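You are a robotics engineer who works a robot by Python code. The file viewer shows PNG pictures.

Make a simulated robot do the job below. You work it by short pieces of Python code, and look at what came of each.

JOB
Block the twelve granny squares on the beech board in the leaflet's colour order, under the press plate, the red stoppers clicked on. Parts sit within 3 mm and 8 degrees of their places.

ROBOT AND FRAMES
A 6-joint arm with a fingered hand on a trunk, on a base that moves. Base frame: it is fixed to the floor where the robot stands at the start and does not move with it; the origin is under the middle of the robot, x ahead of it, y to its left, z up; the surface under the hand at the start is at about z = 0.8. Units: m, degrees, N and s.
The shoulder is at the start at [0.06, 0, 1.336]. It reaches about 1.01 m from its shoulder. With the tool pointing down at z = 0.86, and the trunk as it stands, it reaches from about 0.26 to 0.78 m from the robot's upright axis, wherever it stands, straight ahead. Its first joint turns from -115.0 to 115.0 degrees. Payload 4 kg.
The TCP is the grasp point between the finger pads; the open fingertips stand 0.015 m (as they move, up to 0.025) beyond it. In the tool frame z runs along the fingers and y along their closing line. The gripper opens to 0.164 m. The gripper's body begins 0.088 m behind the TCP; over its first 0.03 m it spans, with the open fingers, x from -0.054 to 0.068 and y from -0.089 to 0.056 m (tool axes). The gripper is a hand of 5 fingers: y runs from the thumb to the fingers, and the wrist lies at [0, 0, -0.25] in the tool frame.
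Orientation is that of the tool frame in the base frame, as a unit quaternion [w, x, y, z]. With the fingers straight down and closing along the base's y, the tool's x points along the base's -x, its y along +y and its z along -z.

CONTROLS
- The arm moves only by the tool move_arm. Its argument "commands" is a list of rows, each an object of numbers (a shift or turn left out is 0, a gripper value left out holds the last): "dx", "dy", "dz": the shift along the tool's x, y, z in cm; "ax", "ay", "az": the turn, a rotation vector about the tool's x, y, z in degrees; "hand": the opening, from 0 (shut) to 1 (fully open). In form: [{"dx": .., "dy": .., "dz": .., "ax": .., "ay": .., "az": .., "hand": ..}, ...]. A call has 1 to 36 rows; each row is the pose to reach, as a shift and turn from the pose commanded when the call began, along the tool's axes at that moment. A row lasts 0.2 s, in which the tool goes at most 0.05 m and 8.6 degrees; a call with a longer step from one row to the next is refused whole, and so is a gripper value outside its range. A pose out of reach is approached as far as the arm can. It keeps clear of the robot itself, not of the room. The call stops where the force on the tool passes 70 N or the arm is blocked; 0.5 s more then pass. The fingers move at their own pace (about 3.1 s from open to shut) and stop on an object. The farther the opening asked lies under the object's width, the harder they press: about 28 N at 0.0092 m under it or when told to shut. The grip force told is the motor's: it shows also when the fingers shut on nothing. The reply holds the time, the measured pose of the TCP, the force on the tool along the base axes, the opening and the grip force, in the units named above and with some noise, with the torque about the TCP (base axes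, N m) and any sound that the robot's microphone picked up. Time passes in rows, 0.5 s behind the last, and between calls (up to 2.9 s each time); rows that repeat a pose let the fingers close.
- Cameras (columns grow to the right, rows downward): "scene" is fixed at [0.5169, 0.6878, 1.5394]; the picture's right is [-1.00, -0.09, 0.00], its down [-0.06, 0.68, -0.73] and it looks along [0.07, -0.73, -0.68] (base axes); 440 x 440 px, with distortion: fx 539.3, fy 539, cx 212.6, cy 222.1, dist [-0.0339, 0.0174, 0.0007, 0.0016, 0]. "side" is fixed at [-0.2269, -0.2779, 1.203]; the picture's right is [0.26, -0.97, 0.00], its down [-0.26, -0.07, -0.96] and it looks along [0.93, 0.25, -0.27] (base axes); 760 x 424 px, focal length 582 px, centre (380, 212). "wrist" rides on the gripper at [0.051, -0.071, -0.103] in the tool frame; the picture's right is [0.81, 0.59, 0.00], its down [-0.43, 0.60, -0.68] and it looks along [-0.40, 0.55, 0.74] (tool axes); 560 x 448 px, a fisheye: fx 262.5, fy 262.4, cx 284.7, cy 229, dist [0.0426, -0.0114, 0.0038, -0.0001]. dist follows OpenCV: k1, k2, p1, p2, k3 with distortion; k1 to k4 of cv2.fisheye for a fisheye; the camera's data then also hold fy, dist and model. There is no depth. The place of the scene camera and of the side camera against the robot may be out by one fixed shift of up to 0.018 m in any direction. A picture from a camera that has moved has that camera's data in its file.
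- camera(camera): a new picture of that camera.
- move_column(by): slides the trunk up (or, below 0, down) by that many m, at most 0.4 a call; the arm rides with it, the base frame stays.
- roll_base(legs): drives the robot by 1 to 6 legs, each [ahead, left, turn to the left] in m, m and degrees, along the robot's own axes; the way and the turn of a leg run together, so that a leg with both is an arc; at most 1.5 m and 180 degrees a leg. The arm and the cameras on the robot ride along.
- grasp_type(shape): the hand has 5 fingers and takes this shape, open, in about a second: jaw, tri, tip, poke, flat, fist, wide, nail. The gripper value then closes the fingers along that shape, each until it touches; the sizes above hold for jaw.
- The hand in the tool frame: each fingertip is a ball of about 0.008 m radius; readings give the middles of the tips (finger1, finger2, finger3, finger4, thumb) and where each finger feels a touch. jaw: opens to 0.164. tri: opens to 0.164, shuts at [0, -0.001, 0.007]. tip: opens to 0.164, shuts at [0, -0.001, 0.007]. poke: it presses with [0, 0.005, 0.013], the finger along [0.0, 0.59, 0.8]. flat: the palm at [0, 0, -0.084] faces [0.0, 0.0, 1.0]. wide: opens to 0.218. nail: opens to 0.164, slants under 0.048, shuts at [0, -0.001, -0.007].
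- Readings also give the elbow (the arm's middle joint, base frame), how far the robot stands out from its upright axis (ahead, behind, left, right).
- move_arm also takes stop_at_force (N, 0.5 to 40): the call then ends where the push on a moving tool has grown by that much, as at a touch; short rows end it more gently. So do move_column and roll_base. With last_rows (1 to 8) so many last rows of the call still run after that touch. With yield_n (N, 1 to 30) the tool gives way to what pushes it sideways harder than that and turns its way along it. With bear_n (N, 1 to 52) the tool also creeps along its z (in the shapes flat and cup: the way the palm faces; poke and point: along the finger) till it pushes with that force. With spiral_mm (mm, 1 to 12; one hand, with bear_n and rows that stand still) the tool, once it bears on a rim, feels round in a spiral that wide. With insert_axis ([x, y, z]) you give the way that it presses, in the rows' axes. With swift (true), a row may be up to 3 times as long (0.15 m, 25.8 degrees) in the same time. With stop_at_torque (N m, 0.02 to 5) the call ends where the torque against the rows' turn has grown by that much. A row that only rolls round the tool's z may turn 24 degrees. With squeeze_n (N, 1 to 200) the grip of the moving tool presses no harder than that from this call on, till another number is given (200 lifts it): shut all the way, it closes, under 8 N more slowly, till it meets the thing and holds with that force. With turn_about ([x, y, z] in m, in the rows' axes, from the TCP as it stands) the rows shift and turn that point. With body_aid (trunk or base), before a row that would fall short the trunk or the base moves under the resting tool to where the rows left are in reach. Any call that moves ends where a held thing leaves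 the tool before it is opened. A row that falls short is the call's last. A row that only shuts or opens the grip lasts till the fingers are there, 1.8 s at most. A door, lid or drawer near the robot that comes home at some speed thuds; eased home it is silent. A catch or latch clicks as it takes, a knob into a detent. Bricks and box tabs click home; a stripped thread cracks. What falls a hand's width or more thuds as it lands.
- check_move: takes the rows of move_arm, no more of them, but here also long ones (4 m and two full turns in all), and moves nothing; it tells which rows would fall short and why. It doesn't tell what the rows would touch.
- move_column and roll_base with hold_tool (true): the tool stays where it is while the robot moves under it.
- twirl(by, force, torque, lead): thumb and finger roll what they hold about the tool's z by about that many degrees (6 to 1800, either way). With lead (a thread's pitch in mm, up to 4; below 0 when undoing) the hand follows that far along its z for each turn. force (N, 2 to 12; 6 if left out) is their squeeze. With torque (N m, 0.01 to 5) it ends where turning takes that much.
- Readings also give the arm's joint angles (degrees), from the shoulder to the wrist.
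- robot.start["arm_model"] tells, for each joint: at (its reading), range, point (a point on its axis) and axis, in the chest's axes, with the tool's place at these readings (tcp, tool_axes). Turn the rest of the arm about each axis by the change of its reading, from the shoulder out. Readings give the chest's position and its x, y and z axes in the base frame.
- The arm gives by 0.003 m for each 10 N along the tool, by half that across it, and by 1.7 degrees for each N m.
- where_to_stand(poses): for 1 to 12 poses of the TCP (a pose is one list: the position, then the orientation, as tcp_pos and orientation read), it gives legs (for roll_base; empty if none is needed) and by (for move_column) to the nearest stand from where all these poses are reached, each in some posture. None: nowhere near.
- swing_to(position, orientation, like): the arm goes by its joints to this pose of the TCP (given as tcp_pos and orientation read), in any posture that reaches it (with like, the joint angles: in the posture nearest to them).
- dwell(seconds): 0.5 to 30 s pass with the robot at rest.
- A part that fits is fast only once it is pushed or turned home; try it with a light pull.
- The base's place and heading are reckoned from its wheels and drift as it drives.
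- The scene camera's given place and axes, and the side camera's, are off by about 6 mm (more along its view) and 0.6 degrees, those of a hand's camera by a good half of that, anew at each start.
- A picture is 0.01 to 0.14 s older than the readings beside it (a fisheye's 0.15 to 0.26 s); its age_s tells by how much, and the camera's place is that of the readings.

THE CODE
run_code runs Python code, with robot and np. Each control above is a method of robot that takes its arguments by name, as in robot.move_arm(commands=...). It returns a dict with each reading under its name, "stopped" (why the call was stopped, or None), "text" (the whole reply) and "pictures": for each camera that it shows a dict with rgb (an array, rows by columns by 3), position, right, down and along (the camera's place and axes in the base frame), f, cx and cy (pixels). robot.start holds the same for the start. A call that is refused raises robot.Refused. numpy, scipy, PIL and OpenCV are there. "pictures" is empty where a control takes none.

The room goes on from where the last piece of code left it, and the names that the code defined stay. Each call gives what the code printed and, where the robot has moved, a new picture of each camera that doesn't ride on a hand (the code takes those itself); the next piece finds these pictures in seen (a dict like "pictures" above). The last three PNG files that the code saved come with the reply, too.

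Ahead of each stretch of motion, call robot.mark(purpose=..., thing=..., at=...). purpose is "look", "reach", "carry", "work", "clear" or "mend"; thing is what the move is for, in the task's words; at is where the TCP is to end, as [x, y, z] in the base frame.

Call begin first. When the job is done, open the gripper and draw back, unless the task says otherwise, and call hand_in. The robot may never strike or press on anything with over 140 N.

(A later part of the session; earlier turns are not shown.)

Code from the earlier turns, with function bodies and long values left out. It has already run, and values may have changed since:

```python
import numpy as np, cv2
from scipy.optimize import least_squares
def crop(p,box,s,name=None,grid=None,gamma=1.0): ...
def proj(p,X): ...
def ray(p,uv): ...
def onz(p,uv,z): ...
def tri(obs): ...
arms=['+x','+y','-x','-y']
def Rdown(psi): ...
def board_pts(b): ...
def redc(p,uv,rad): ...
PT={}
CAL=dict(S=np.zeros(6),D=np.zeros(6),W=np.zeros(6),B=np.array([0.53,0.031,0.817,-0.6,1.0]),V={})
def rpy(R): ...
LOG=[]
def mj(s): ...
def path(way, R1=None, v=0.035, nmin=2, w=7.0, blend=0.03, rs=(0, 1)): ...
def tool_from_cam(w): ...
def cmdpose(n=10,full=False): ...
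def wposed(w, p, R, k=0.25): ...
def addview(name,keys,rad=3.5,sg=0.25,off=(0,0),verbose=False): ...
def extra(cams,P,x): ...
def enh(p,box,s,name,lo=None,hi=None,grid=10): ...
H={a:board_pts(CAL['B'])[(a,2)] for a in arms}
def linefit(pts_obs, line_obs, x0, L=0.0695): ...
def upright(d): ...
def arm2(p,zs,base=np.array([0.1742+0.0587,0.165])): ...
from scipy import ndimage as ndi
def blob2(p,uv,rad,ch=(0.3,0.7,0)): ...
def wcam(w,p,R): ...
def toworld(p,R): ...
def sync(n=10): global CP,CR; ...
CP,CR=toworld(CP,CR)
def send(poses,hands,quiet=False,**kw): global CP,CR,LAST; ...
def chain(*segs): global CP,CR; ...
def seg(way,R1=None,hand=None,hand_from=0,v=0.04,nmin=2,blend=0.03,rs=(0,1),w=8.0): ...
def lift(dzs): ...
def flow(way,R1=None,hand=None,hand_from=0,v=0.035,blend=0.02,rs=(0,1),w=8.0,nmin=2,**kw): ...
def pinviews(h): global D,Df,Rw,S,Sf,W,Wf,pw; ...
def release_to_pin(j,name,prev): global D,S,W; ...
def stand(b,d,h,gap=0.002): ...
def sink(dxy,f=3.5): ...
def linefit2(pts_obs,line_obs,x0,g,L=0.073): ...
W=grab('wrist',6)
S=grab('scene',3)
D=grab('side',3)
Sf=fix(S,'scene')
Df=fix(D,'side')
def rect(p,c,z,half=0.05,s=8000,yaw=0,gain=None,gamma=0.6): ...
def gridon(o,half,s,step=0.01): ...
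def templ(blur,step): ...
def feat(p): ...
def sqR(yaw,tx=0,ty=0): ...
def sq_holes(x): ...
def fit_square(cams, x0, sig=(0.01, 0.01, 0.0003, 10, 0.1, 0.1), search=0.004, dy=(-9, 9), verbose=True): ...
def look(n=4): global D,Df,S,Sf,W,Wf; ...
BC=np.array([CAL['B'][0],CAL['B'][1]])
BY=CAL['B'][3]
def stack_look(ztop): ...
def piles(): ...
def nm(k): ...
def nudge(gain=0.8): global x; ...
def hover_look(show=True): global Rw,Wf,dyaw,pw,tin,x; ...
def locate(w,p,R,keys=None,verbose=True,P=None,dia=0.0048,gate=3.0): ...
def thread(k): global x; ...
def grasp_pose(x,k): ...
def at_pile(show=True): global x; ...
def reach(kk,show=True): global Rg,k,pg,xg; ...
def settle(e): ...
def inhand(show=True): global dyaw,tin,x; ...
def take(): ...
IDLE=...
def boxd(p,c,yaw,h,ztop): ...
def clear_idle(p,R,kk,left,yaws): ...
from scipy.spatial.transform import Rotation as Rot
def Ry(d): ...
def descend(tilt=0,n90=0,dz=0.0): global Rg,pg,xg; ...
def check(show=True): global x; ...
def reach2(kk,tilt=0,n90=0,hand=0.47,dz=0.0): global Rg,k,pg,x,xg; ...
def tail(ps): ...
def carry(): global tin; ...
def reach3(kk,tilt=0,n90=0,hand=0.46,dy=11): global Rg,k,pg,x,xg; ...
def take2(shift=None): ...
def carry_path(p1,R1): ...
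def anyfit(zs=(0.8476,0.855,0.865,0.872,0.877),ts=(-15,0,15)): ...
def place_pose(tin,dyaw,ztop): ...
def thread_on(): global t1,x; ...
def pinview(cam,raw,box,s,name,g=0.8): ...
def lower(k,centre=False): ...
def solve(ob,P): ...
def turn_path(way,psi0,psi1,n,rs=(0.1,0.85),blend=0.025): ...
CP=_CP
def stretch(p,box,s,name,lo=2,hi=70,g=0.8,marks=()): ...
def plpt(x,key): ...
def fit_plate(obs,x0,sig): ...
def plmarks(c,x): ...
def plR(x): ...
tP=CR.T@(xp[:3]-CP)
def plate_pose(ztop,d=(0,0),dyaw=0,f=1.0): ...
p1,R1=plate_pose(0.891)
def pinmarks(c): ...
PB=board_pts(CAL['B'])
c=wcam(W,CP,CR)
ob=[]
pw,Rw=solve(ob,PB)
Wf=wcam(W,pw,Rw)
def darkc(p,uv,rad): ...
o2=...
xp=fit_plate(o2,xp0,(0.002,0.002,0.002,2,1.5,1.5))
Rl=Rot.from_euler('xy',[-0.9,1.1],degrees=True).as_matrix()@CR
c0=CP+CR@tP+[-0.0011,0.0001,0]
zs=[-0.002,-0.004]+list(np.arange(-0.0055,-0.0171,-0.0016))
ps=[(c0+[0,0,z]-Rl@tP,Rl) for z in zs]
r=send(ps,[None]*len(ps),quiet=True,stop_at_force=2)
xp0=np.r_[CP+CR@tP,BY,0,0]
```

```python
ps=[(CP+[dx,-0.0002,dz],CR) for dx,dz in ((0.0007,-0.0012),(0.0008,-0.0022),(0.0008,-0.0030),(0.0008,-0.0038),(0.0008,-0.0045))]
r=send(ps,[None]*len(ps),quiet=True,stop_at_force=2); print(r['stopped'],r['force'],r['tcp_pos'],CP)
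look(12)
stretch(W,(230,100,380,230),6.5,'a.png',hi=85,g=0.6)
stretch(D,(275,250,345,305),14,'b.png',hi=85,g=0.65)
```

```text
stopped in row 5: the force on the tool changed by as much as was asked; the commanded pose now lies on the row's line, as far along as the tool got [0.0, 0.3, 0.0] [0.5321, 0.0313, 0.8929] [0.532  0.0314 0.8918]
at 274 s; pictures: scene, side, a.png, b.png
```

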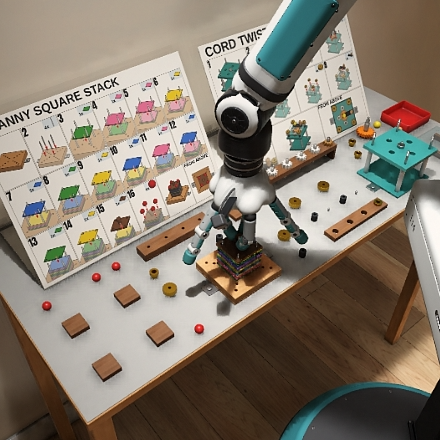

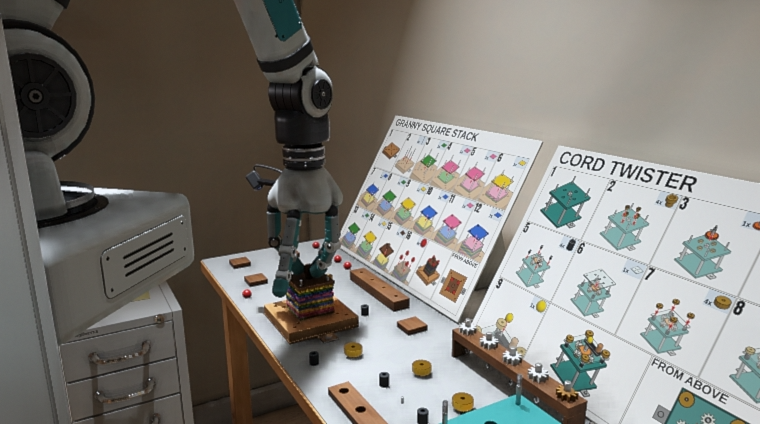

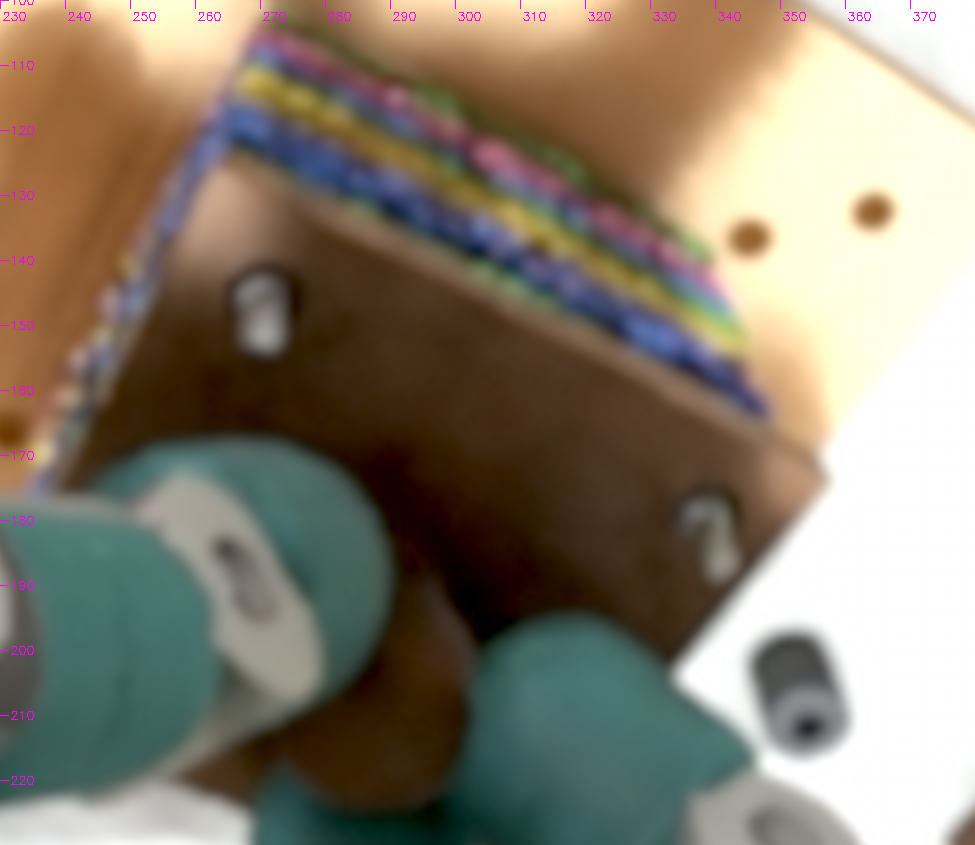

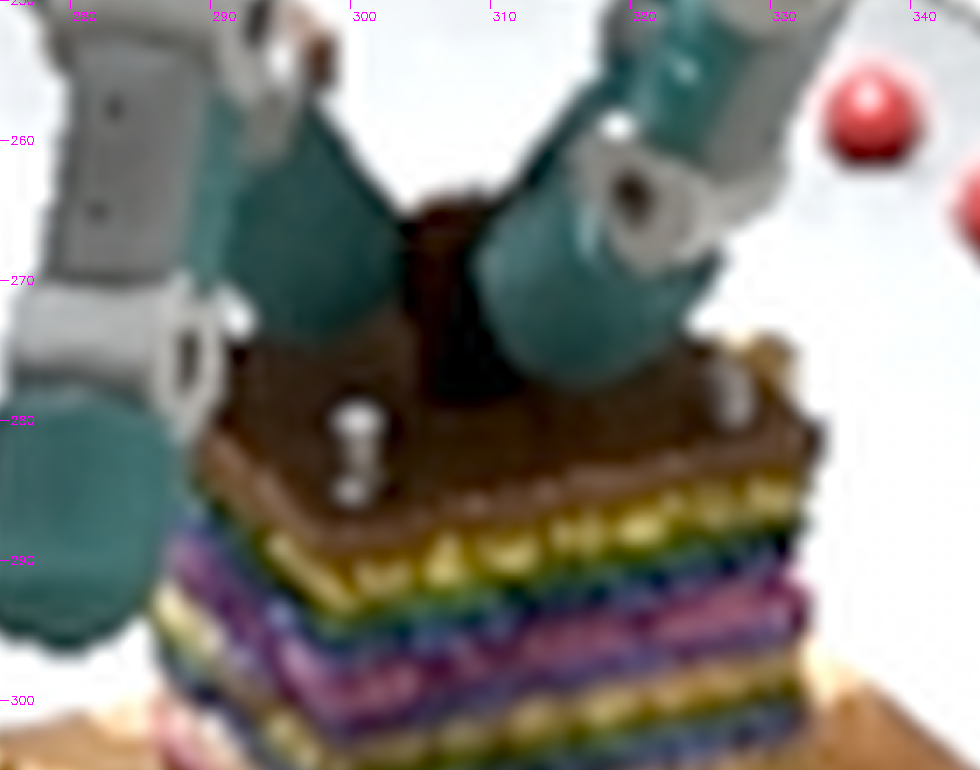

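```python
robot.mark(purpose='clear',thing='press plate',at=[float(CP[0]),float(CP[1]),0.925])
r=send([(CP,CR)],[0.125],quiet=True); print(r['force'],r['finger_force'],r['width'])
look(8)
BALL={}
for b in range(4):
    X=PT['ball%d'%b]
    try:
        us=redc(S,proj(Sf,X)[0],5); ud=redc(D,proj(Df,X)[0],5); print(b,X,us,proj(Sf,X)[0],ud,proj(Df,X)[0])
    except Exception as ex: print(b,ex)
```

```text
[0.1, -0.1, -0.5] 0.1 0.0207
0 [0.5893 0.1668 0.8084] (array([198.767 , 328.2961]), np.float64(5.350554046038319)) [198.7127 328.2236] (array([246.4244, 292.9742]), np.float64(4.42394390374789)) [246.368  293.0876]
1 [0.7555 0.0429 0.8084] (array([115.4601, 265.7095]), np.float64(4.8909752612824215)) [115.4947 265.7135] (array([347.0777, 265.0051]), np.float64(3.9726195696387525)) [347.1076 264.748 ]
2 [0.7849 0.0722 0.8084] (array([ 95.8972, 276.757 ]), np.float64(5.0090082301179235)) [ 95.8701 276.7373] (array([336.9299, 258.1737]), np.float64(4.015480482428533)) [337.3295 258.1993]
3 [0.854  0.1433 0.8084] (array([ 46.2792, 305.3049]), np.float64(5.258753895783172)) [ 46.2619 305.3372] (array([315.4803, 243.8989]), np.float64(3.7236876516606254)) [315.5924 244.1577]
at 275 s; pictures: scene, side
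```

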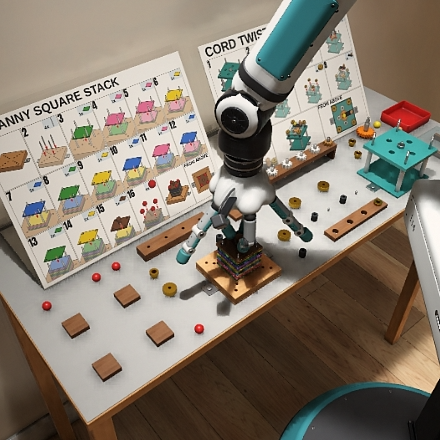

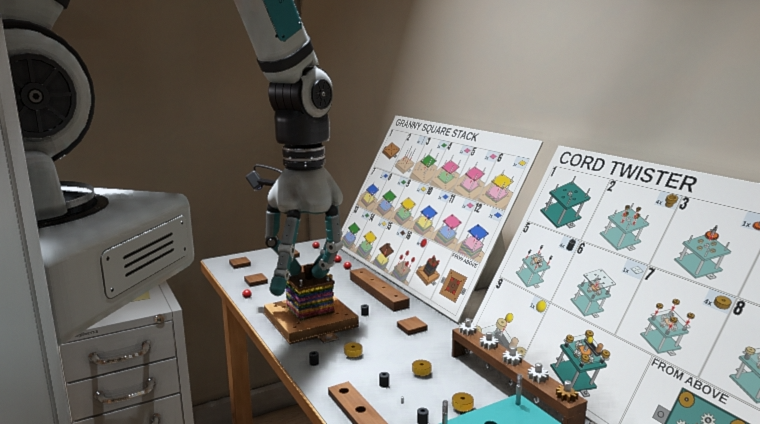

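```python
def ballfit(raw,cam,X0,rad=0.0078,show=None,marks=()):
    # sphere from the outline points that border on non-finger, non-red ground
    im=raw['rgb'].astype(float); u0=proj(cam,X0)[0]; d=np.linalg.norm(X0-cam['position']); rp=cam['f']*rad/d
    red=ndi.gaussian_filter((im[...,0]-im[...,1])/(im[...,0]+im[...,1]+6),0.5)
    pts=[]
    for an in np.arange(0,360,5):
        e_=np.array([np.cos(np.radians(an)),np.sin(np.radians(an))]); t=np.arange(0.55*rp,1.5*rp,0.1); U=u0+t[:,None]*e_
        ch=[ndi.map_coordinates(im[...,c_],[U[:,1],U[:,0]],order=1) for c_ in range(3)]; v=ndi.map_coordinates(red,[U[:,1],U[:,0]],order=1)
        if v[:10].mean()<0.35: continue
        j=np.argmax(v<0.5*(v[:10].mean()+v[-10:].mean()))
        if j==0: continue
        jo=min(j+30,len(t)-1); ji=max(j-30,0); co=np.array([c_[jo] for c_ in ch]); ci=np.array([c_[ji] for c_ in ch])
        dv=co-ci; s_=(np.array(ch).T[ji:jo+1]-ci)@dv/(dv@dv); jj=ji+np.argmax(s_>0.5)
        finger=co[1]>co[0]*1.15
        pts.append((U[jj],finger))
    return pts
def sphere(cam,pts,X0,rad=None,sig=0.01):
    D_=ray(cam,np.array(pts))
    def f(x):
        v=x[:3]-cam['position']; dist=np.linalg.norm(np.cross(D_,v),axis=1)
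        return np.r_[(dist-(x[3] if rad is None else rad))/0.00015,(x[:3]-X0)/sig,(x[3]-0.0078)/0.002]
    s=least_squares(f,np.r_[X0,0.0078],x_scale=0.001,loss='soft_l1'); return s.x,np.std(s.fun[:len(pts)])*0.15
b0=PT['ball0']; Rb=Rdown(-161); pb=np.array([b0[0],b0[1],0.8175])
robot.mark(purpose='reach',thing='first red stopper',at=[float(pb[0]),float(pb[1]),0.8162])
ps=tail(path([[*CP[:2],0.926],[*(CP[:2]+0.6*(pb[:2]-CP[:2])),0.918],[*pb[:2],0.875],pb],Rb,v=0.032,blend=0.02))
r=send(ps,[0.125]*4+[0.18]*(len(ps)-4),quiet=True); print(len(ps),r['force'],r['stopped'],np.array(r['tcp_pos'])-CP,r['fingertips'])
look(12)
pts=ballfit(W,Wf,b0); good=[u for u,f_ in pts if not f_]
xs,rms=sphere(Wf,good,b0,sig=np.array([0.01,0.01,0.0003])); print(len(good),xs,rms,'in tool',CR.T@(xs[:3]-CP))
stretch(W,(235,160,340,260),9,'a.png',lo=0,hi=100,marks=[(u,(0,255,255) if not f_ else (255,255,0)) for u,f_ in pts])
pinview(Df,D,(275,250,345,322),13,'b.png'); pinview(Sf,S,(208,212,270,275),15,'c.png')
```

```text
14 [-0.5, -0.5, 0.4] None [-0.0006  0.0002  0.0004] [[0.1135, -0.0373, -0.0112], [0.0126, 0.0179, 0.0066], [-0.0138, 0.0191, 0.0062], [-0.1128, -0.0362, -0.0111], [0.0004, -0.0233, 0.0058]]
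Traceback (most recent call last):
  File "code130", line 29, in <module>
    xs,rms=sphere(Wf,good,b0,sig=np.array([0.01,0.01,0.0003])); print(len(good),xs,rms,'in tool',CR.T@(xs[:3]-CP))
           ~~~~~~^^^^^^^^^^^^^^^^^^^^^^^^^^^^^^^^^^^^^^^^^^^^^
  File "code130", line 18, in sphere
    D_=ray(cam,np.array(pts))
  File "code3", line 20, in ray
    x=(uv[:,0]-p['cx'])/fx; y=(uv[:,1]-p['cy'])/fy
       ~~^^^^^
IndexError: index 0 is out of bounds for axis 1 with size 0
at 278 s; pictures: scene, side
```

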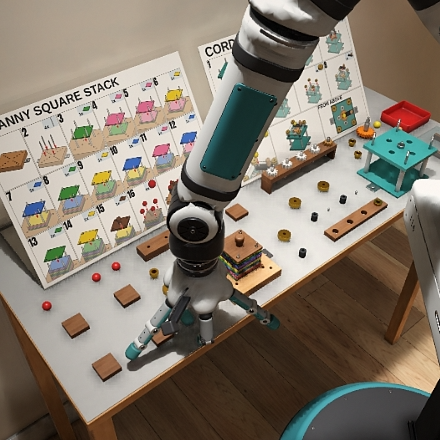

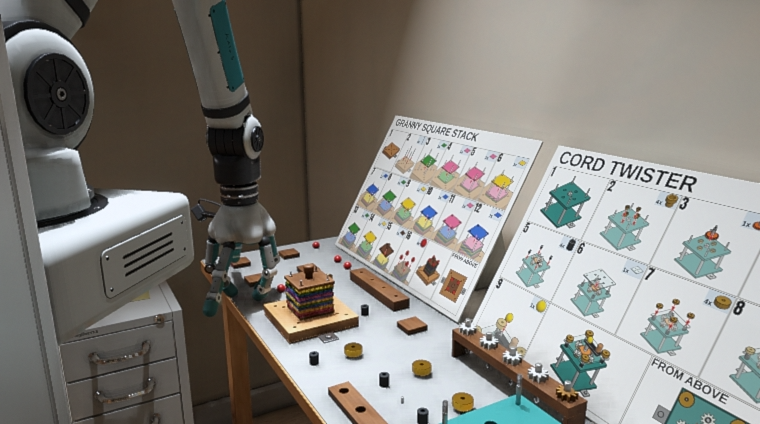

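```python
u0=proj(Wf,b0)[0]; print(u0,len(pts),W['rgb'][int(u0[1]),int(u0[0])],Wf['f'])
crop(W,(235,155,340,255),9,'a.png',10,0.7)
pinview(Df,D,(275,250,345,322),13,'b.png'); pinview(Sf,S,(208,212,270,275),15,'c.png')
```

```text
[287.2792 203.1518] 0 [51.9167 50.5    45.8333] 262.5
at 278 s; pictures: a.png, b.png, c.png
```

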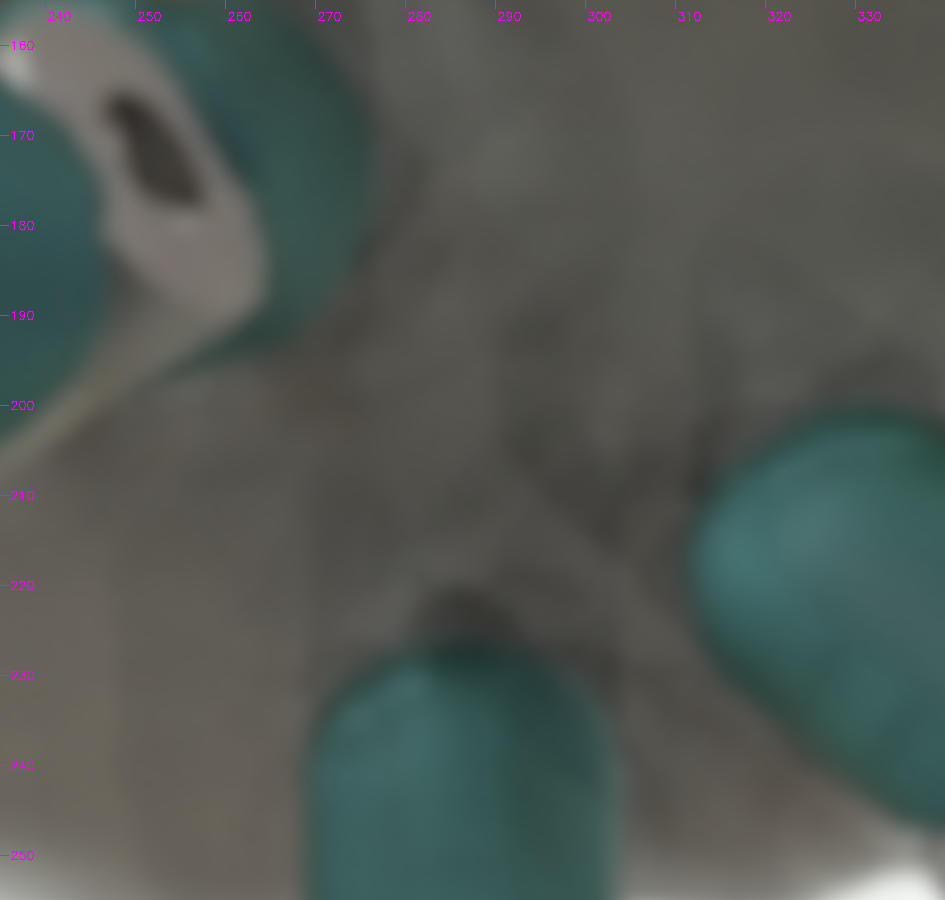

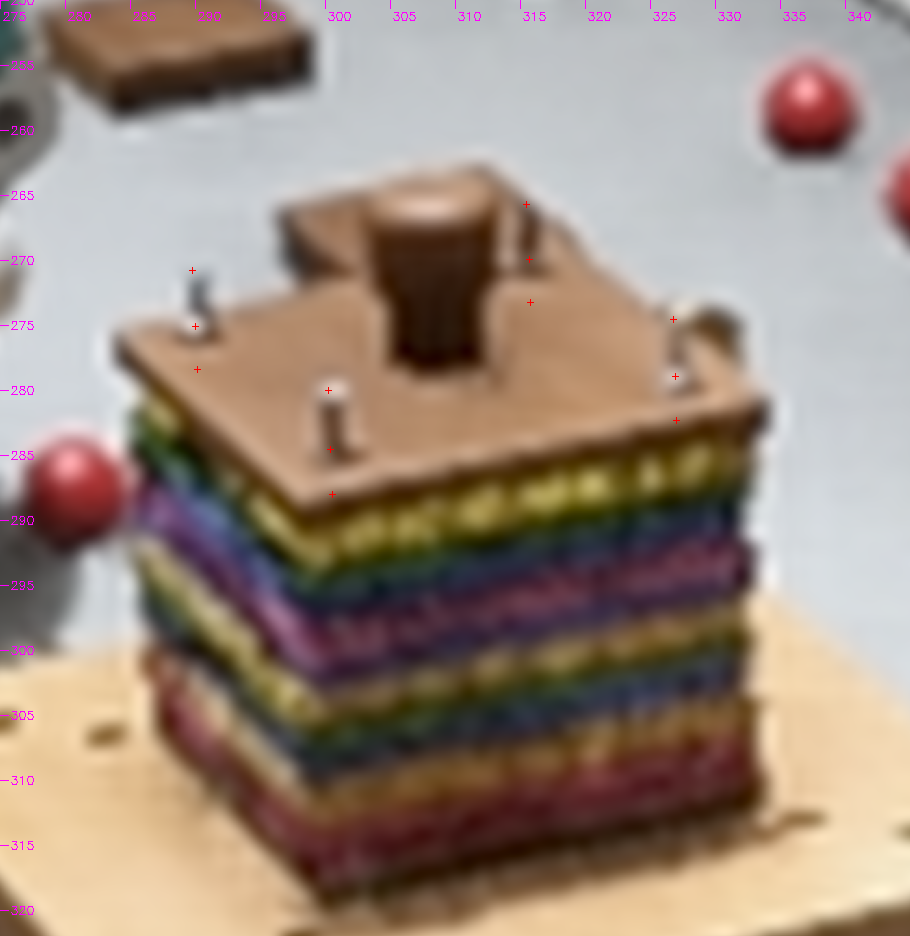

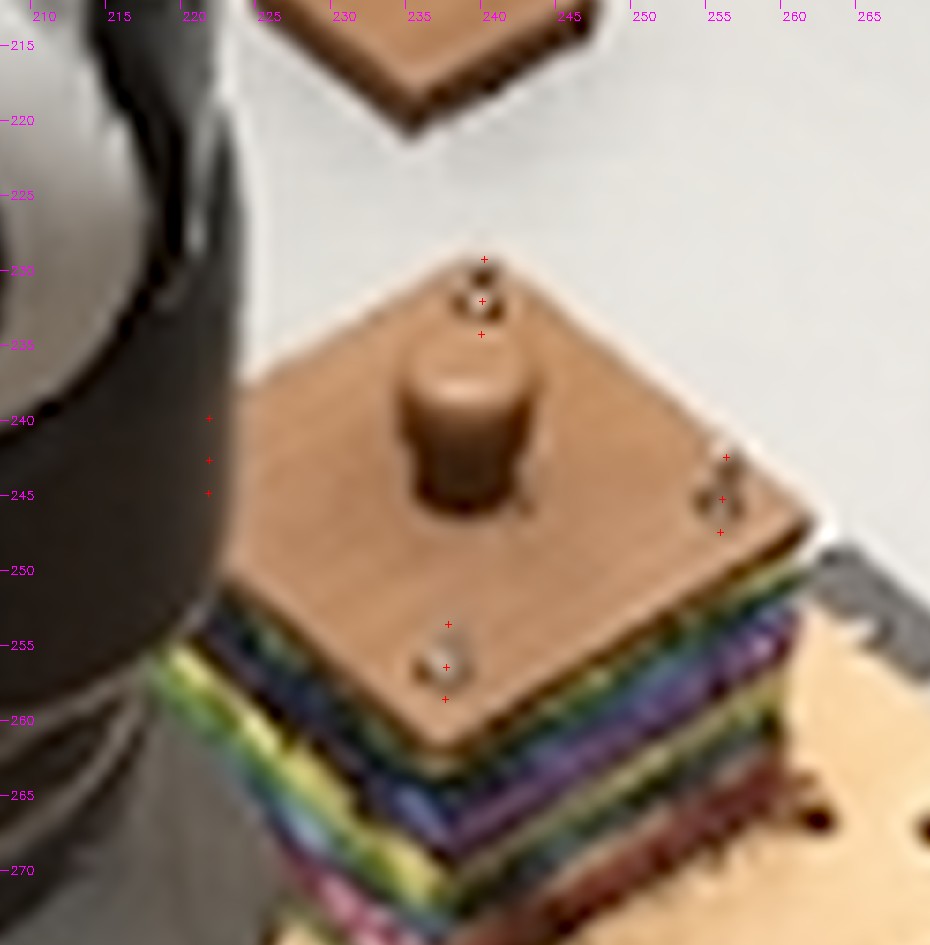

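```python
look(16)
ud=redc(D,(280.7,288),5); print(ud); Xb=onz(Df,np.array([ud[0]]),0.8084)[0]; print(Xb,proj(Wf,Xb)[0],proj(Sf,Xb)[0])
crop(W,(0,0,560,448),1.9,'a.png',40,0.7); crop(D,(262,272,298,304),26,'b.png',5,0.7)
for row in LOG[-1][0]: print({k_:round(v,2) for k_,v in row.items()})
```

```text
(array([281.5908, 288.1756]), np.float64(4.877877239329403))
[0.6226 0.1178 0.8084] [358.7348 249.8749] [182.3392 303.2302]
{'dx': 0.0, 'dy': -0.0, 'dz': -0.47, 'ax': -0.0, 'ay': -0.0, 'az': -0.01, 'hand': 0.12}
{'dx': 0.02, 'dy': -0.02, 'dz': -1.78, 'ax': -0.01, 'ay': -0.01, 'az': -0.03, 'hand': 0.12}
{'dx': 0.79, 'dy': -0.89, 'dz': -3.2, 'ax': -0.02, 'ay': -0.01, 'az': -0.06, 'hand': 0.12}
{'dx': 2.43, 'dy': -2.74, 'dz': -3.08, 'ax': -0.03, 'ay': -0.02, 'az': -0.09, 'hand': 0.12}
{'dx': 4.29, 'dy': -4.83, 'dz': -2.81, 'ax': -0.05, 'ay': -0.03, 'az': -0.13, 'hand': 0.18}
{'dx': 6.19, 'dy': -6.98, 'dz': -2.08, 'ax': -0.06, 'ay': -0.04, 'az': -0.18, 'hand': 0.18}
{'dx': 7.83, 'dy': -8.82, 'dz': -0.41, 'ax': -0.08, 'ay': -0.04, 'az': -0.22, 'hand': 0.18}
{'dx': 9.26, 'dy': -10.44, 'dz': 1.38, 'ax': -0.09, 'ay': -0.05, 'az': -0.26, 'hand': 0.18}
{'dx': 9.75, 'dy': -10.99, 'dz': 3.71, 'ax': -0.11, 'ay': -0.06, 'az': -0.3, 'hand': 0.18}
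{'dx': 9.75, 'dy': -10.98, 'dz': 5.69, 'ax': -0.12, 'ay': -0.07, 'az': -0.33, 'hand': 0.18}
{'dx': 9.75, 'dy': -10.98, 'dz': 7.0, 'ax': -0.12, 'ay': -0.07, 'az': -0.35, 'hand': 0.18}
{'dx': 9.75, 'dy': -10.98, 'dz': 7.33, 'ax': -0.13, 'ay': -0.07, 'az': -0.35, 'hand': 0.18}
{'dx': 9.75, 'dy': -10.98, 'dz': 7.44, 'ax': -0.13, 'ay': -0.07, 'az': -0.35, 'hand': 0.18}
{'dx': 9.75, 'dy': -10.98, 'dz': 7.47, 'ax': -0.13, 'ay': -0.07, 'az': -0.35, 'hand': 0.18}
at 278 s; pictures: a.png, b.png
```

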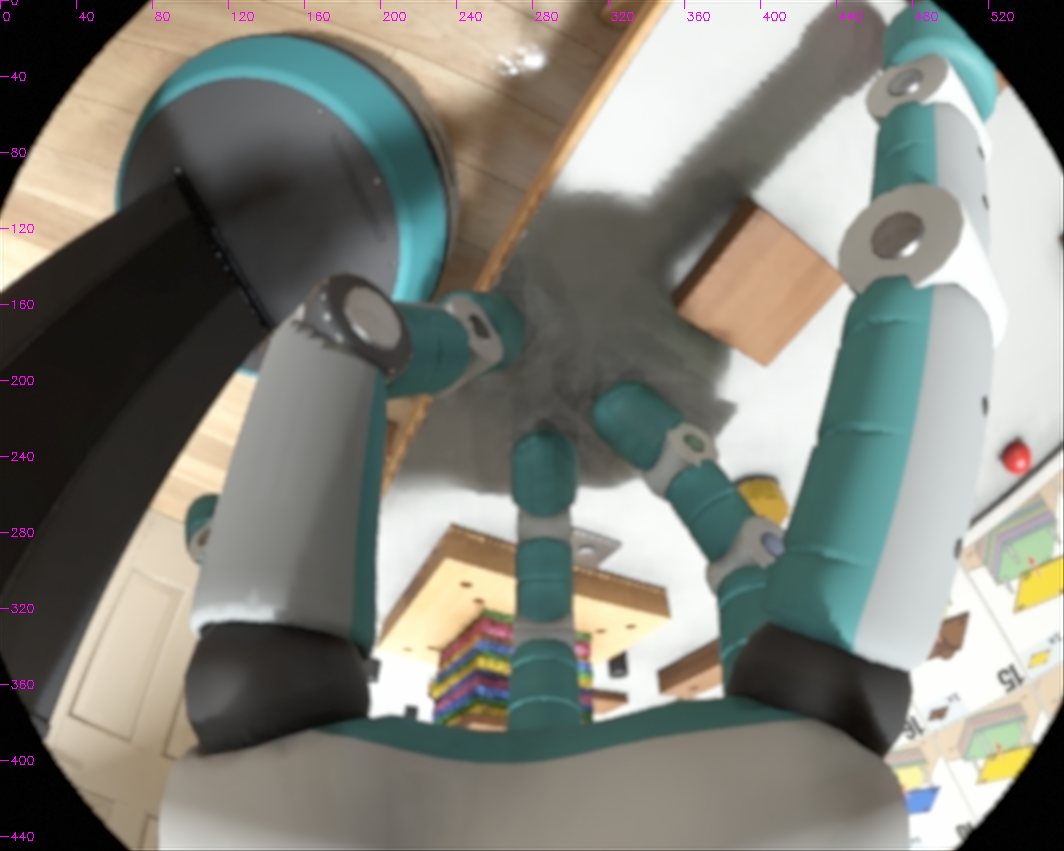

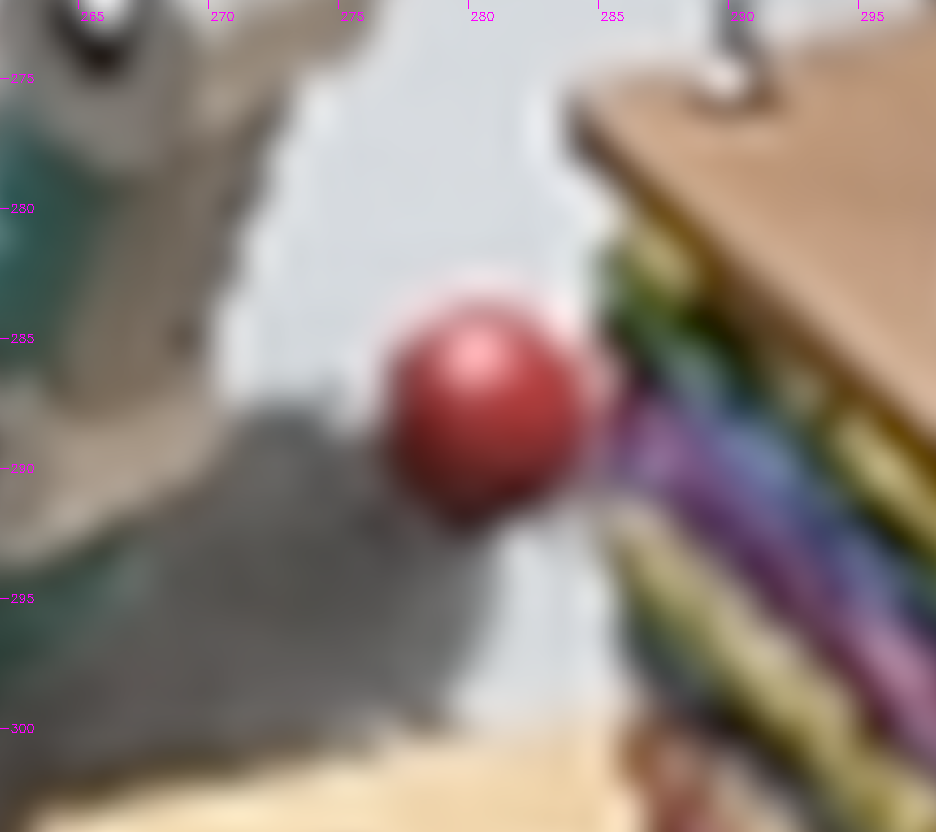

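```python
robot.mark(purpose='mend',thing='first red stopper',at=[float(Xb[0]),float(Xb[1]),0.848])
ps=tail(path([[*CP[:2],0.85],[Xb[0],Xb[1],0.848]],Rb,v=0.016,blend=0.012))
r=send(ps,[0.18]*3+[0.24]*(len(ps)-3),quiet=True); print(len(ps),r['force'],r['stopped'],np.array(r['tcp_pos'])-CP)
look(16); print(proj(Wf,Xb)[0])
crop(W,(215,110,385,280),6,'a.png',10,0.6); crop(S,(150,260,220,330),14,'b.png',10,0.6); crop(D,(250,260,320,310),14,'c.png',10,0.7)
```

```text
11 [0.1, 0.0, 0.3] None [0.0001 0.001  0.0007]
[286.9384 173.9251]
at 281 s; pictures: scene, side, a.png, b.png, c.png
```

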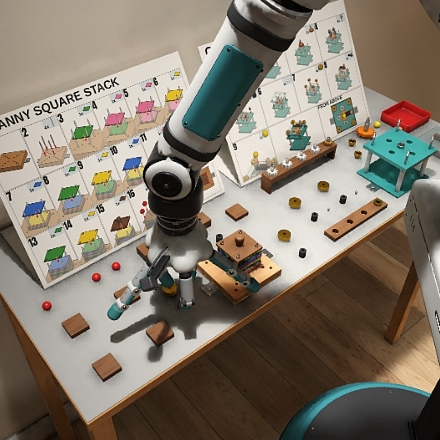

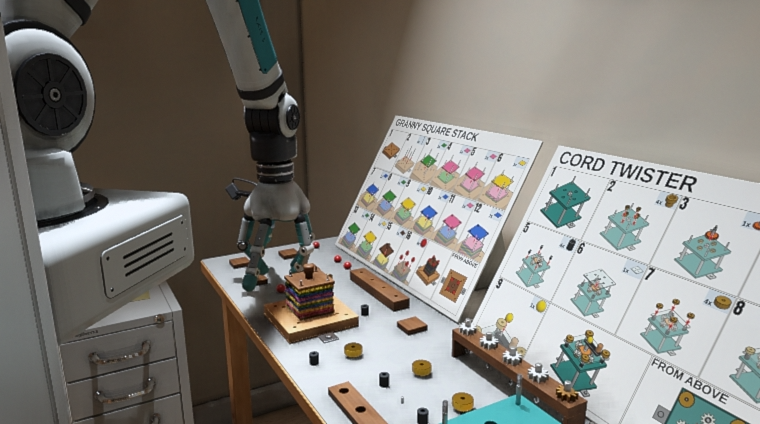

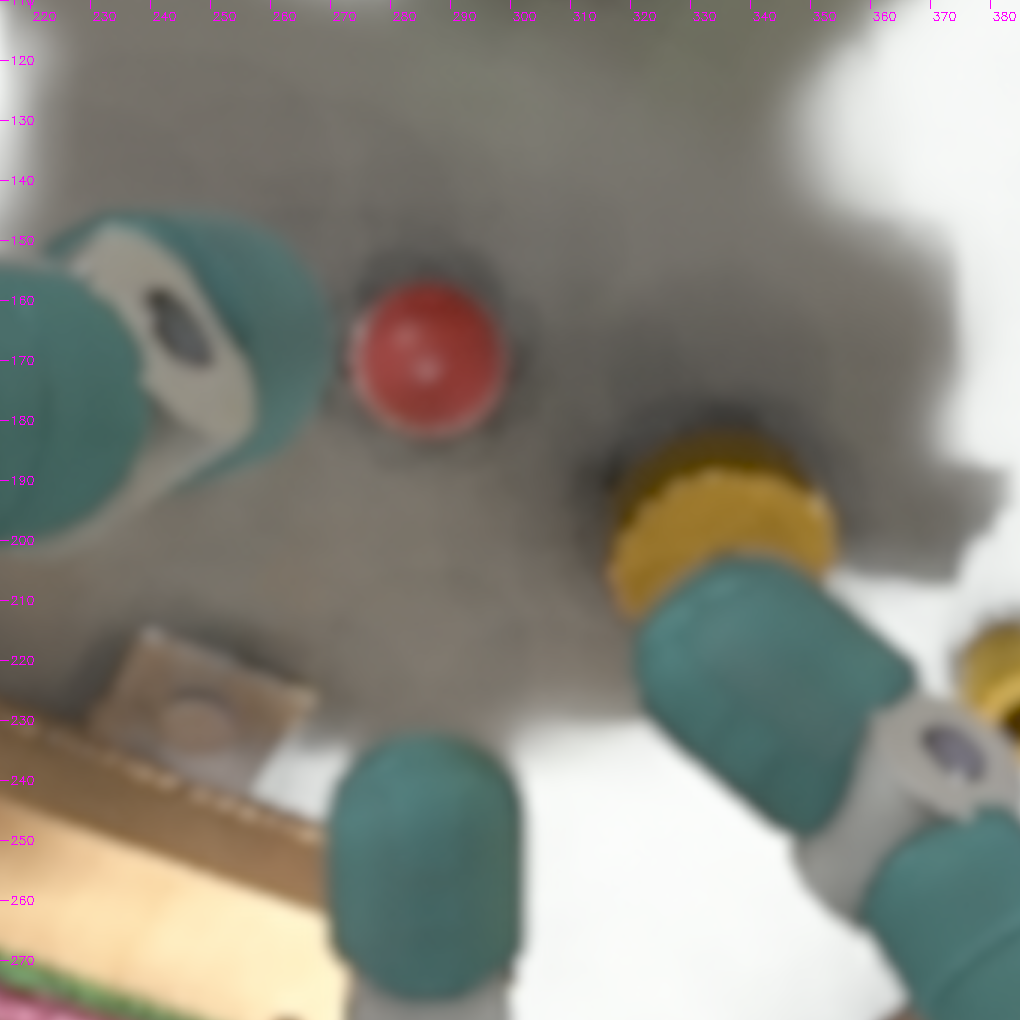

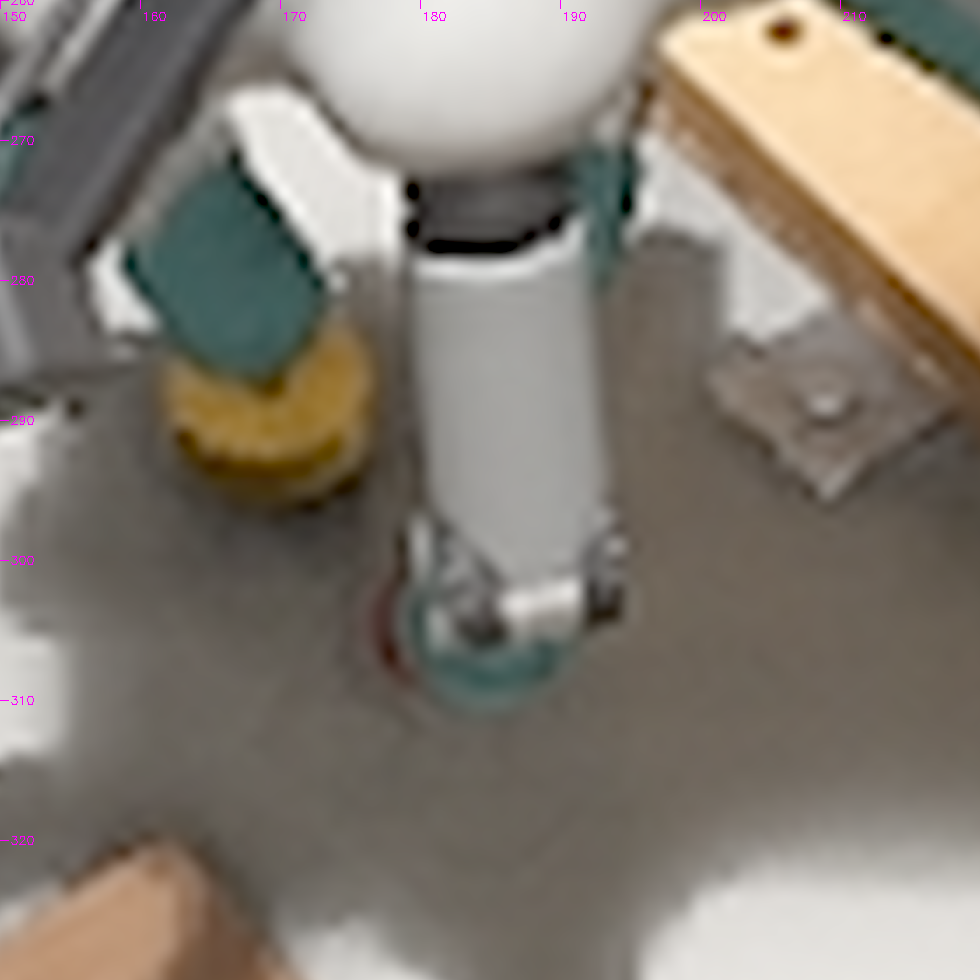

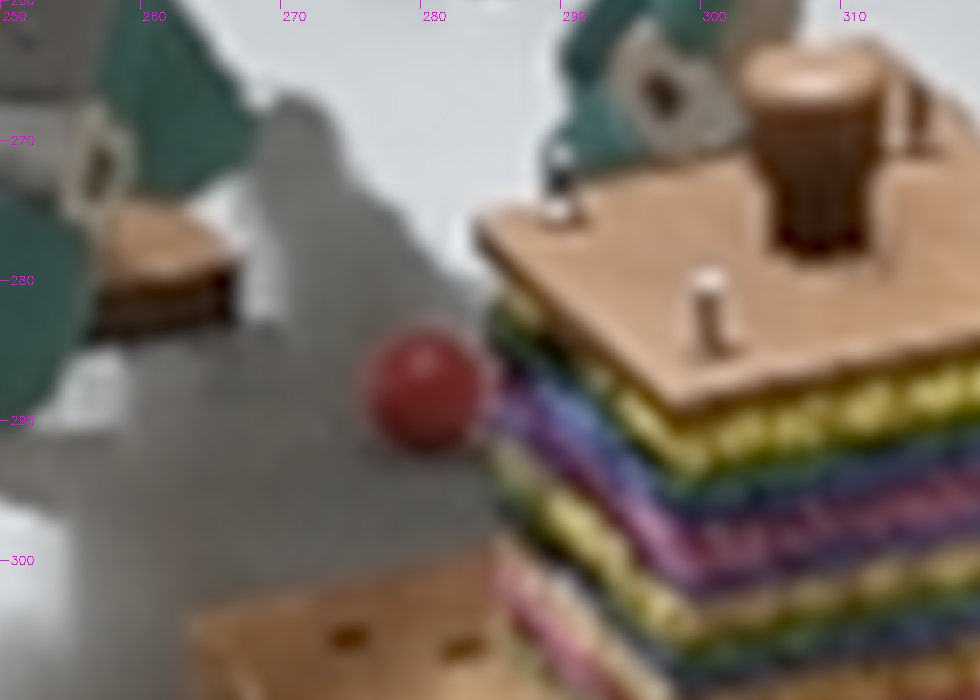

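```python
look(40)
Xb=onz(Wf,np.array([[286.4,169.8]]),0.8086)[0]
pts=ballfit(W,Wf,Xb,rad=0.008); good=[u for u,f_ in pts if not f_]
xs,rms=sphere(Wf,good,Xb,sig=np.array([0.01,0.01,0.0003])); print(len(good),xs,rms)
D_=ray(Wf,np.array(good)); v=xs[:3]-Wf['position']; res=(np.linalg.norm(np.cross(D_,v),axis=1)-xs[3])*1000
uc=proj(Wf,xs[:3])[0]; print([(int(np.degrees(np.arctan2(*(u-uc)[::-1]))),round(float(e_),2)) for u,e_ in zip(good,res)])
print('side',redc(D,(280.5,288),3.8),proj(Df,xs[:3])[0])
o=W['rgb'].astype(float); stretch(W,(266,150,306,190),24,'a.png',lo=0,hi=99.5,g=0.8)
stretch(D,(272,280,290,297),50,'b.png',lo=0,hi=70,g=0.8)
print('wheel',tri([(Sf,np.array([169.0,287.5])),(Wf,np.array([335.,205]))]))
```

```text
69 [0.6232 0.1209 0.8086 0.0077] 0.20775171695870945
[(0, 0.04), (5, 0.11), (10, 0.17), (15, 0.18), (20, 0.25), (25, 0.25), (30, 0.38), (35, 0.45), (40, 0.46), (45, 0.46), (50, 0.41), (55, 0.35), (60, 0.17), (65, -0.01), (70, -0.07), (74, -0.07), (79, -0.01), (84, -0.07), (89, -0.07), (94, -0.13), (99, -0.26), (104, -0.32), (109, -0.33), (114, -0.4), (119, -0.46), (124, -0.28), (129, -0.1), (134, -0.05), (139, 0.01), (144, -0.0), (149, -0.01), (154, 0.05), (159, 0.23), (164, 0.34), (169, 0.34), (-170, 0.38), (-165, 0.31), (-160, 0.19), (-155, -0.12), (-150, -0.19), (-145, -0.12), (-140, -0.06), (-135, -0.0), (-130, 0.06), (-125, 0.06), (-120, 0.07), (-115, 0.07), (-110, 0.07), (-104, 0.07), (-99, 0.01), (-94, 0.01), (-89, 0.01), (-84, 0.01), (-79, 0.01), (-74, 0.08), (-69, 0.02), (-64, -0.05), (-59, -0.11), (-54, -0.11), (-49, -0.17), (-44, -0.17), (-39, -0.16), (-34, -0.1), (-29, -0.1), (-24, -0.1), (-19, -0.22), (-14, -0.22), (-9, -0.15), (-4, -0.09)]
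side (array([280.6856, 288.059 ]), np.float64(5.160488970277617)) [280.0267 287.7413]
wheel (array([0.6472, 0.0999, 0.8267]), [array([ 0.04, -0.22]), array([-0.07, -0.62])])
at 281 s; pictures: a.png, b.png
```

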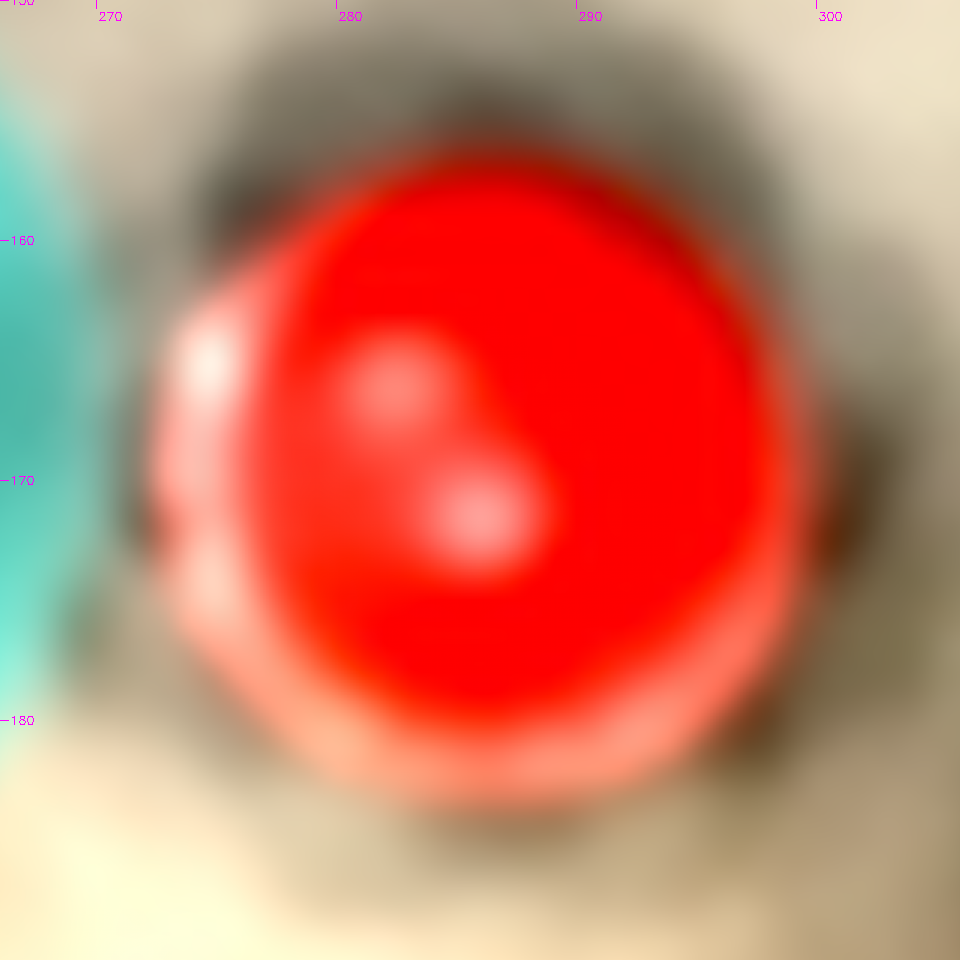

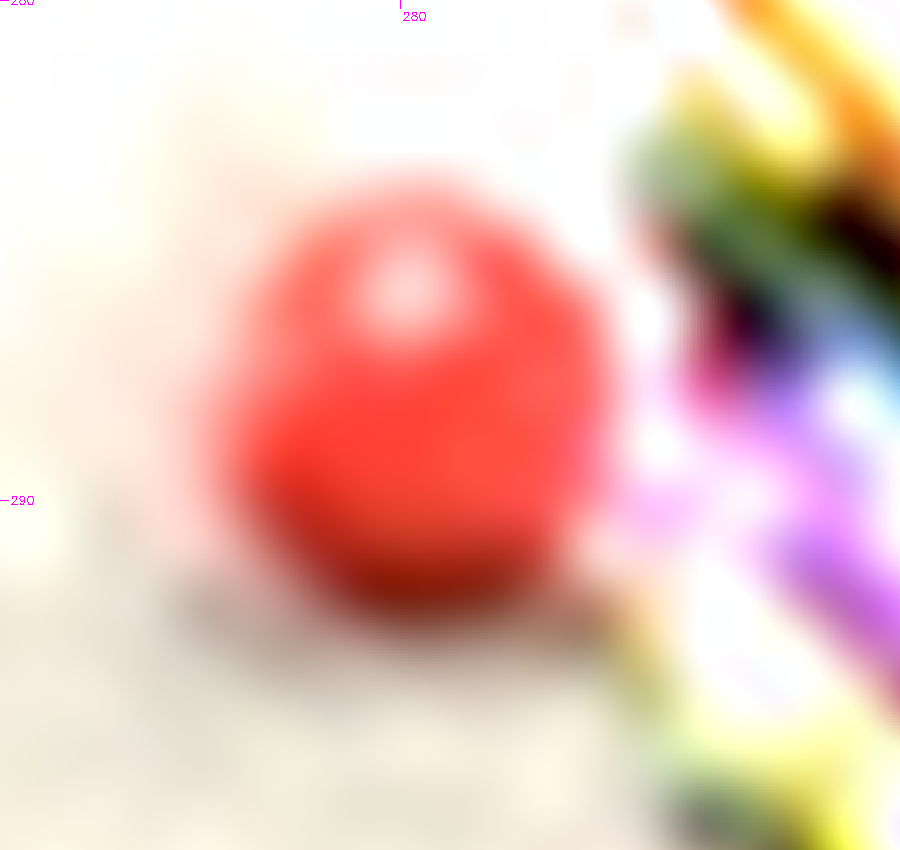

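```python
Xb=np.array([0.6232,0.1205,0.8087])
def az(a): return np.array([np.cos(np.radians(a)),np.sin(np.radians(a)),0])
psiL=-128; RL=Rdown(psiL); camp=Xb+0.165*az(116); pL=camp-RL@np.array([0.051,-0.071,-0.103]); pL[2]=0.824
print(pL,proj(wcam(W,pL,RL),Xb)[0],[np.round(pL+RL@t,3) for t in (IDLE[0],IDLE[4])])
robot.mark(purpose='look',thing='first red stopper',at=[float(v) for v in pL])
ps=tail(path([[*(CP[:2]+0.65*(pL[:2]-CP[:2])),0.846],pL],RL,v=0.025,blend=0.02))
r=send(ps,[0.4]*len(ps),quiet=True); print(len(ps),r['force'],r['stopped'],np.array(r['tcp_pos'])-CP)
look(40); u=proj(Wf,Xb)[0]; print(u)
crop(W,(int(u[0])-22,int(u[1])-22,int(u[0])+22,int(u[1])+22),22,'a.png',5,0.7)
u=proj(Sf,Xb)[0]; crop(S,(int(u[0])-12,int(u[1])-12,int(u[0])+12,int(u[1])+12),36,'b.png',5,0.7)
u=proj(Df,Xb)[0]; crop(D,(int(u[0])-12,int(u[1])-12,int(u[0])+12,int(u[1])+12),36,'c.png',5,0.7)
```

```text
[0.5754 0.1849 0.824 ] [323.9959 278.2135] [array([0.616, 0.297, 0.835]), array([0.477, 0.118, 0.835])]
10 [-0.4, 0.1, -0.3] None [ 0.0012  0.0022 -0.0009]
[323.9959 278.2135]
at 283 s; pictures: scene, side, a.png, b.png, c.png
```

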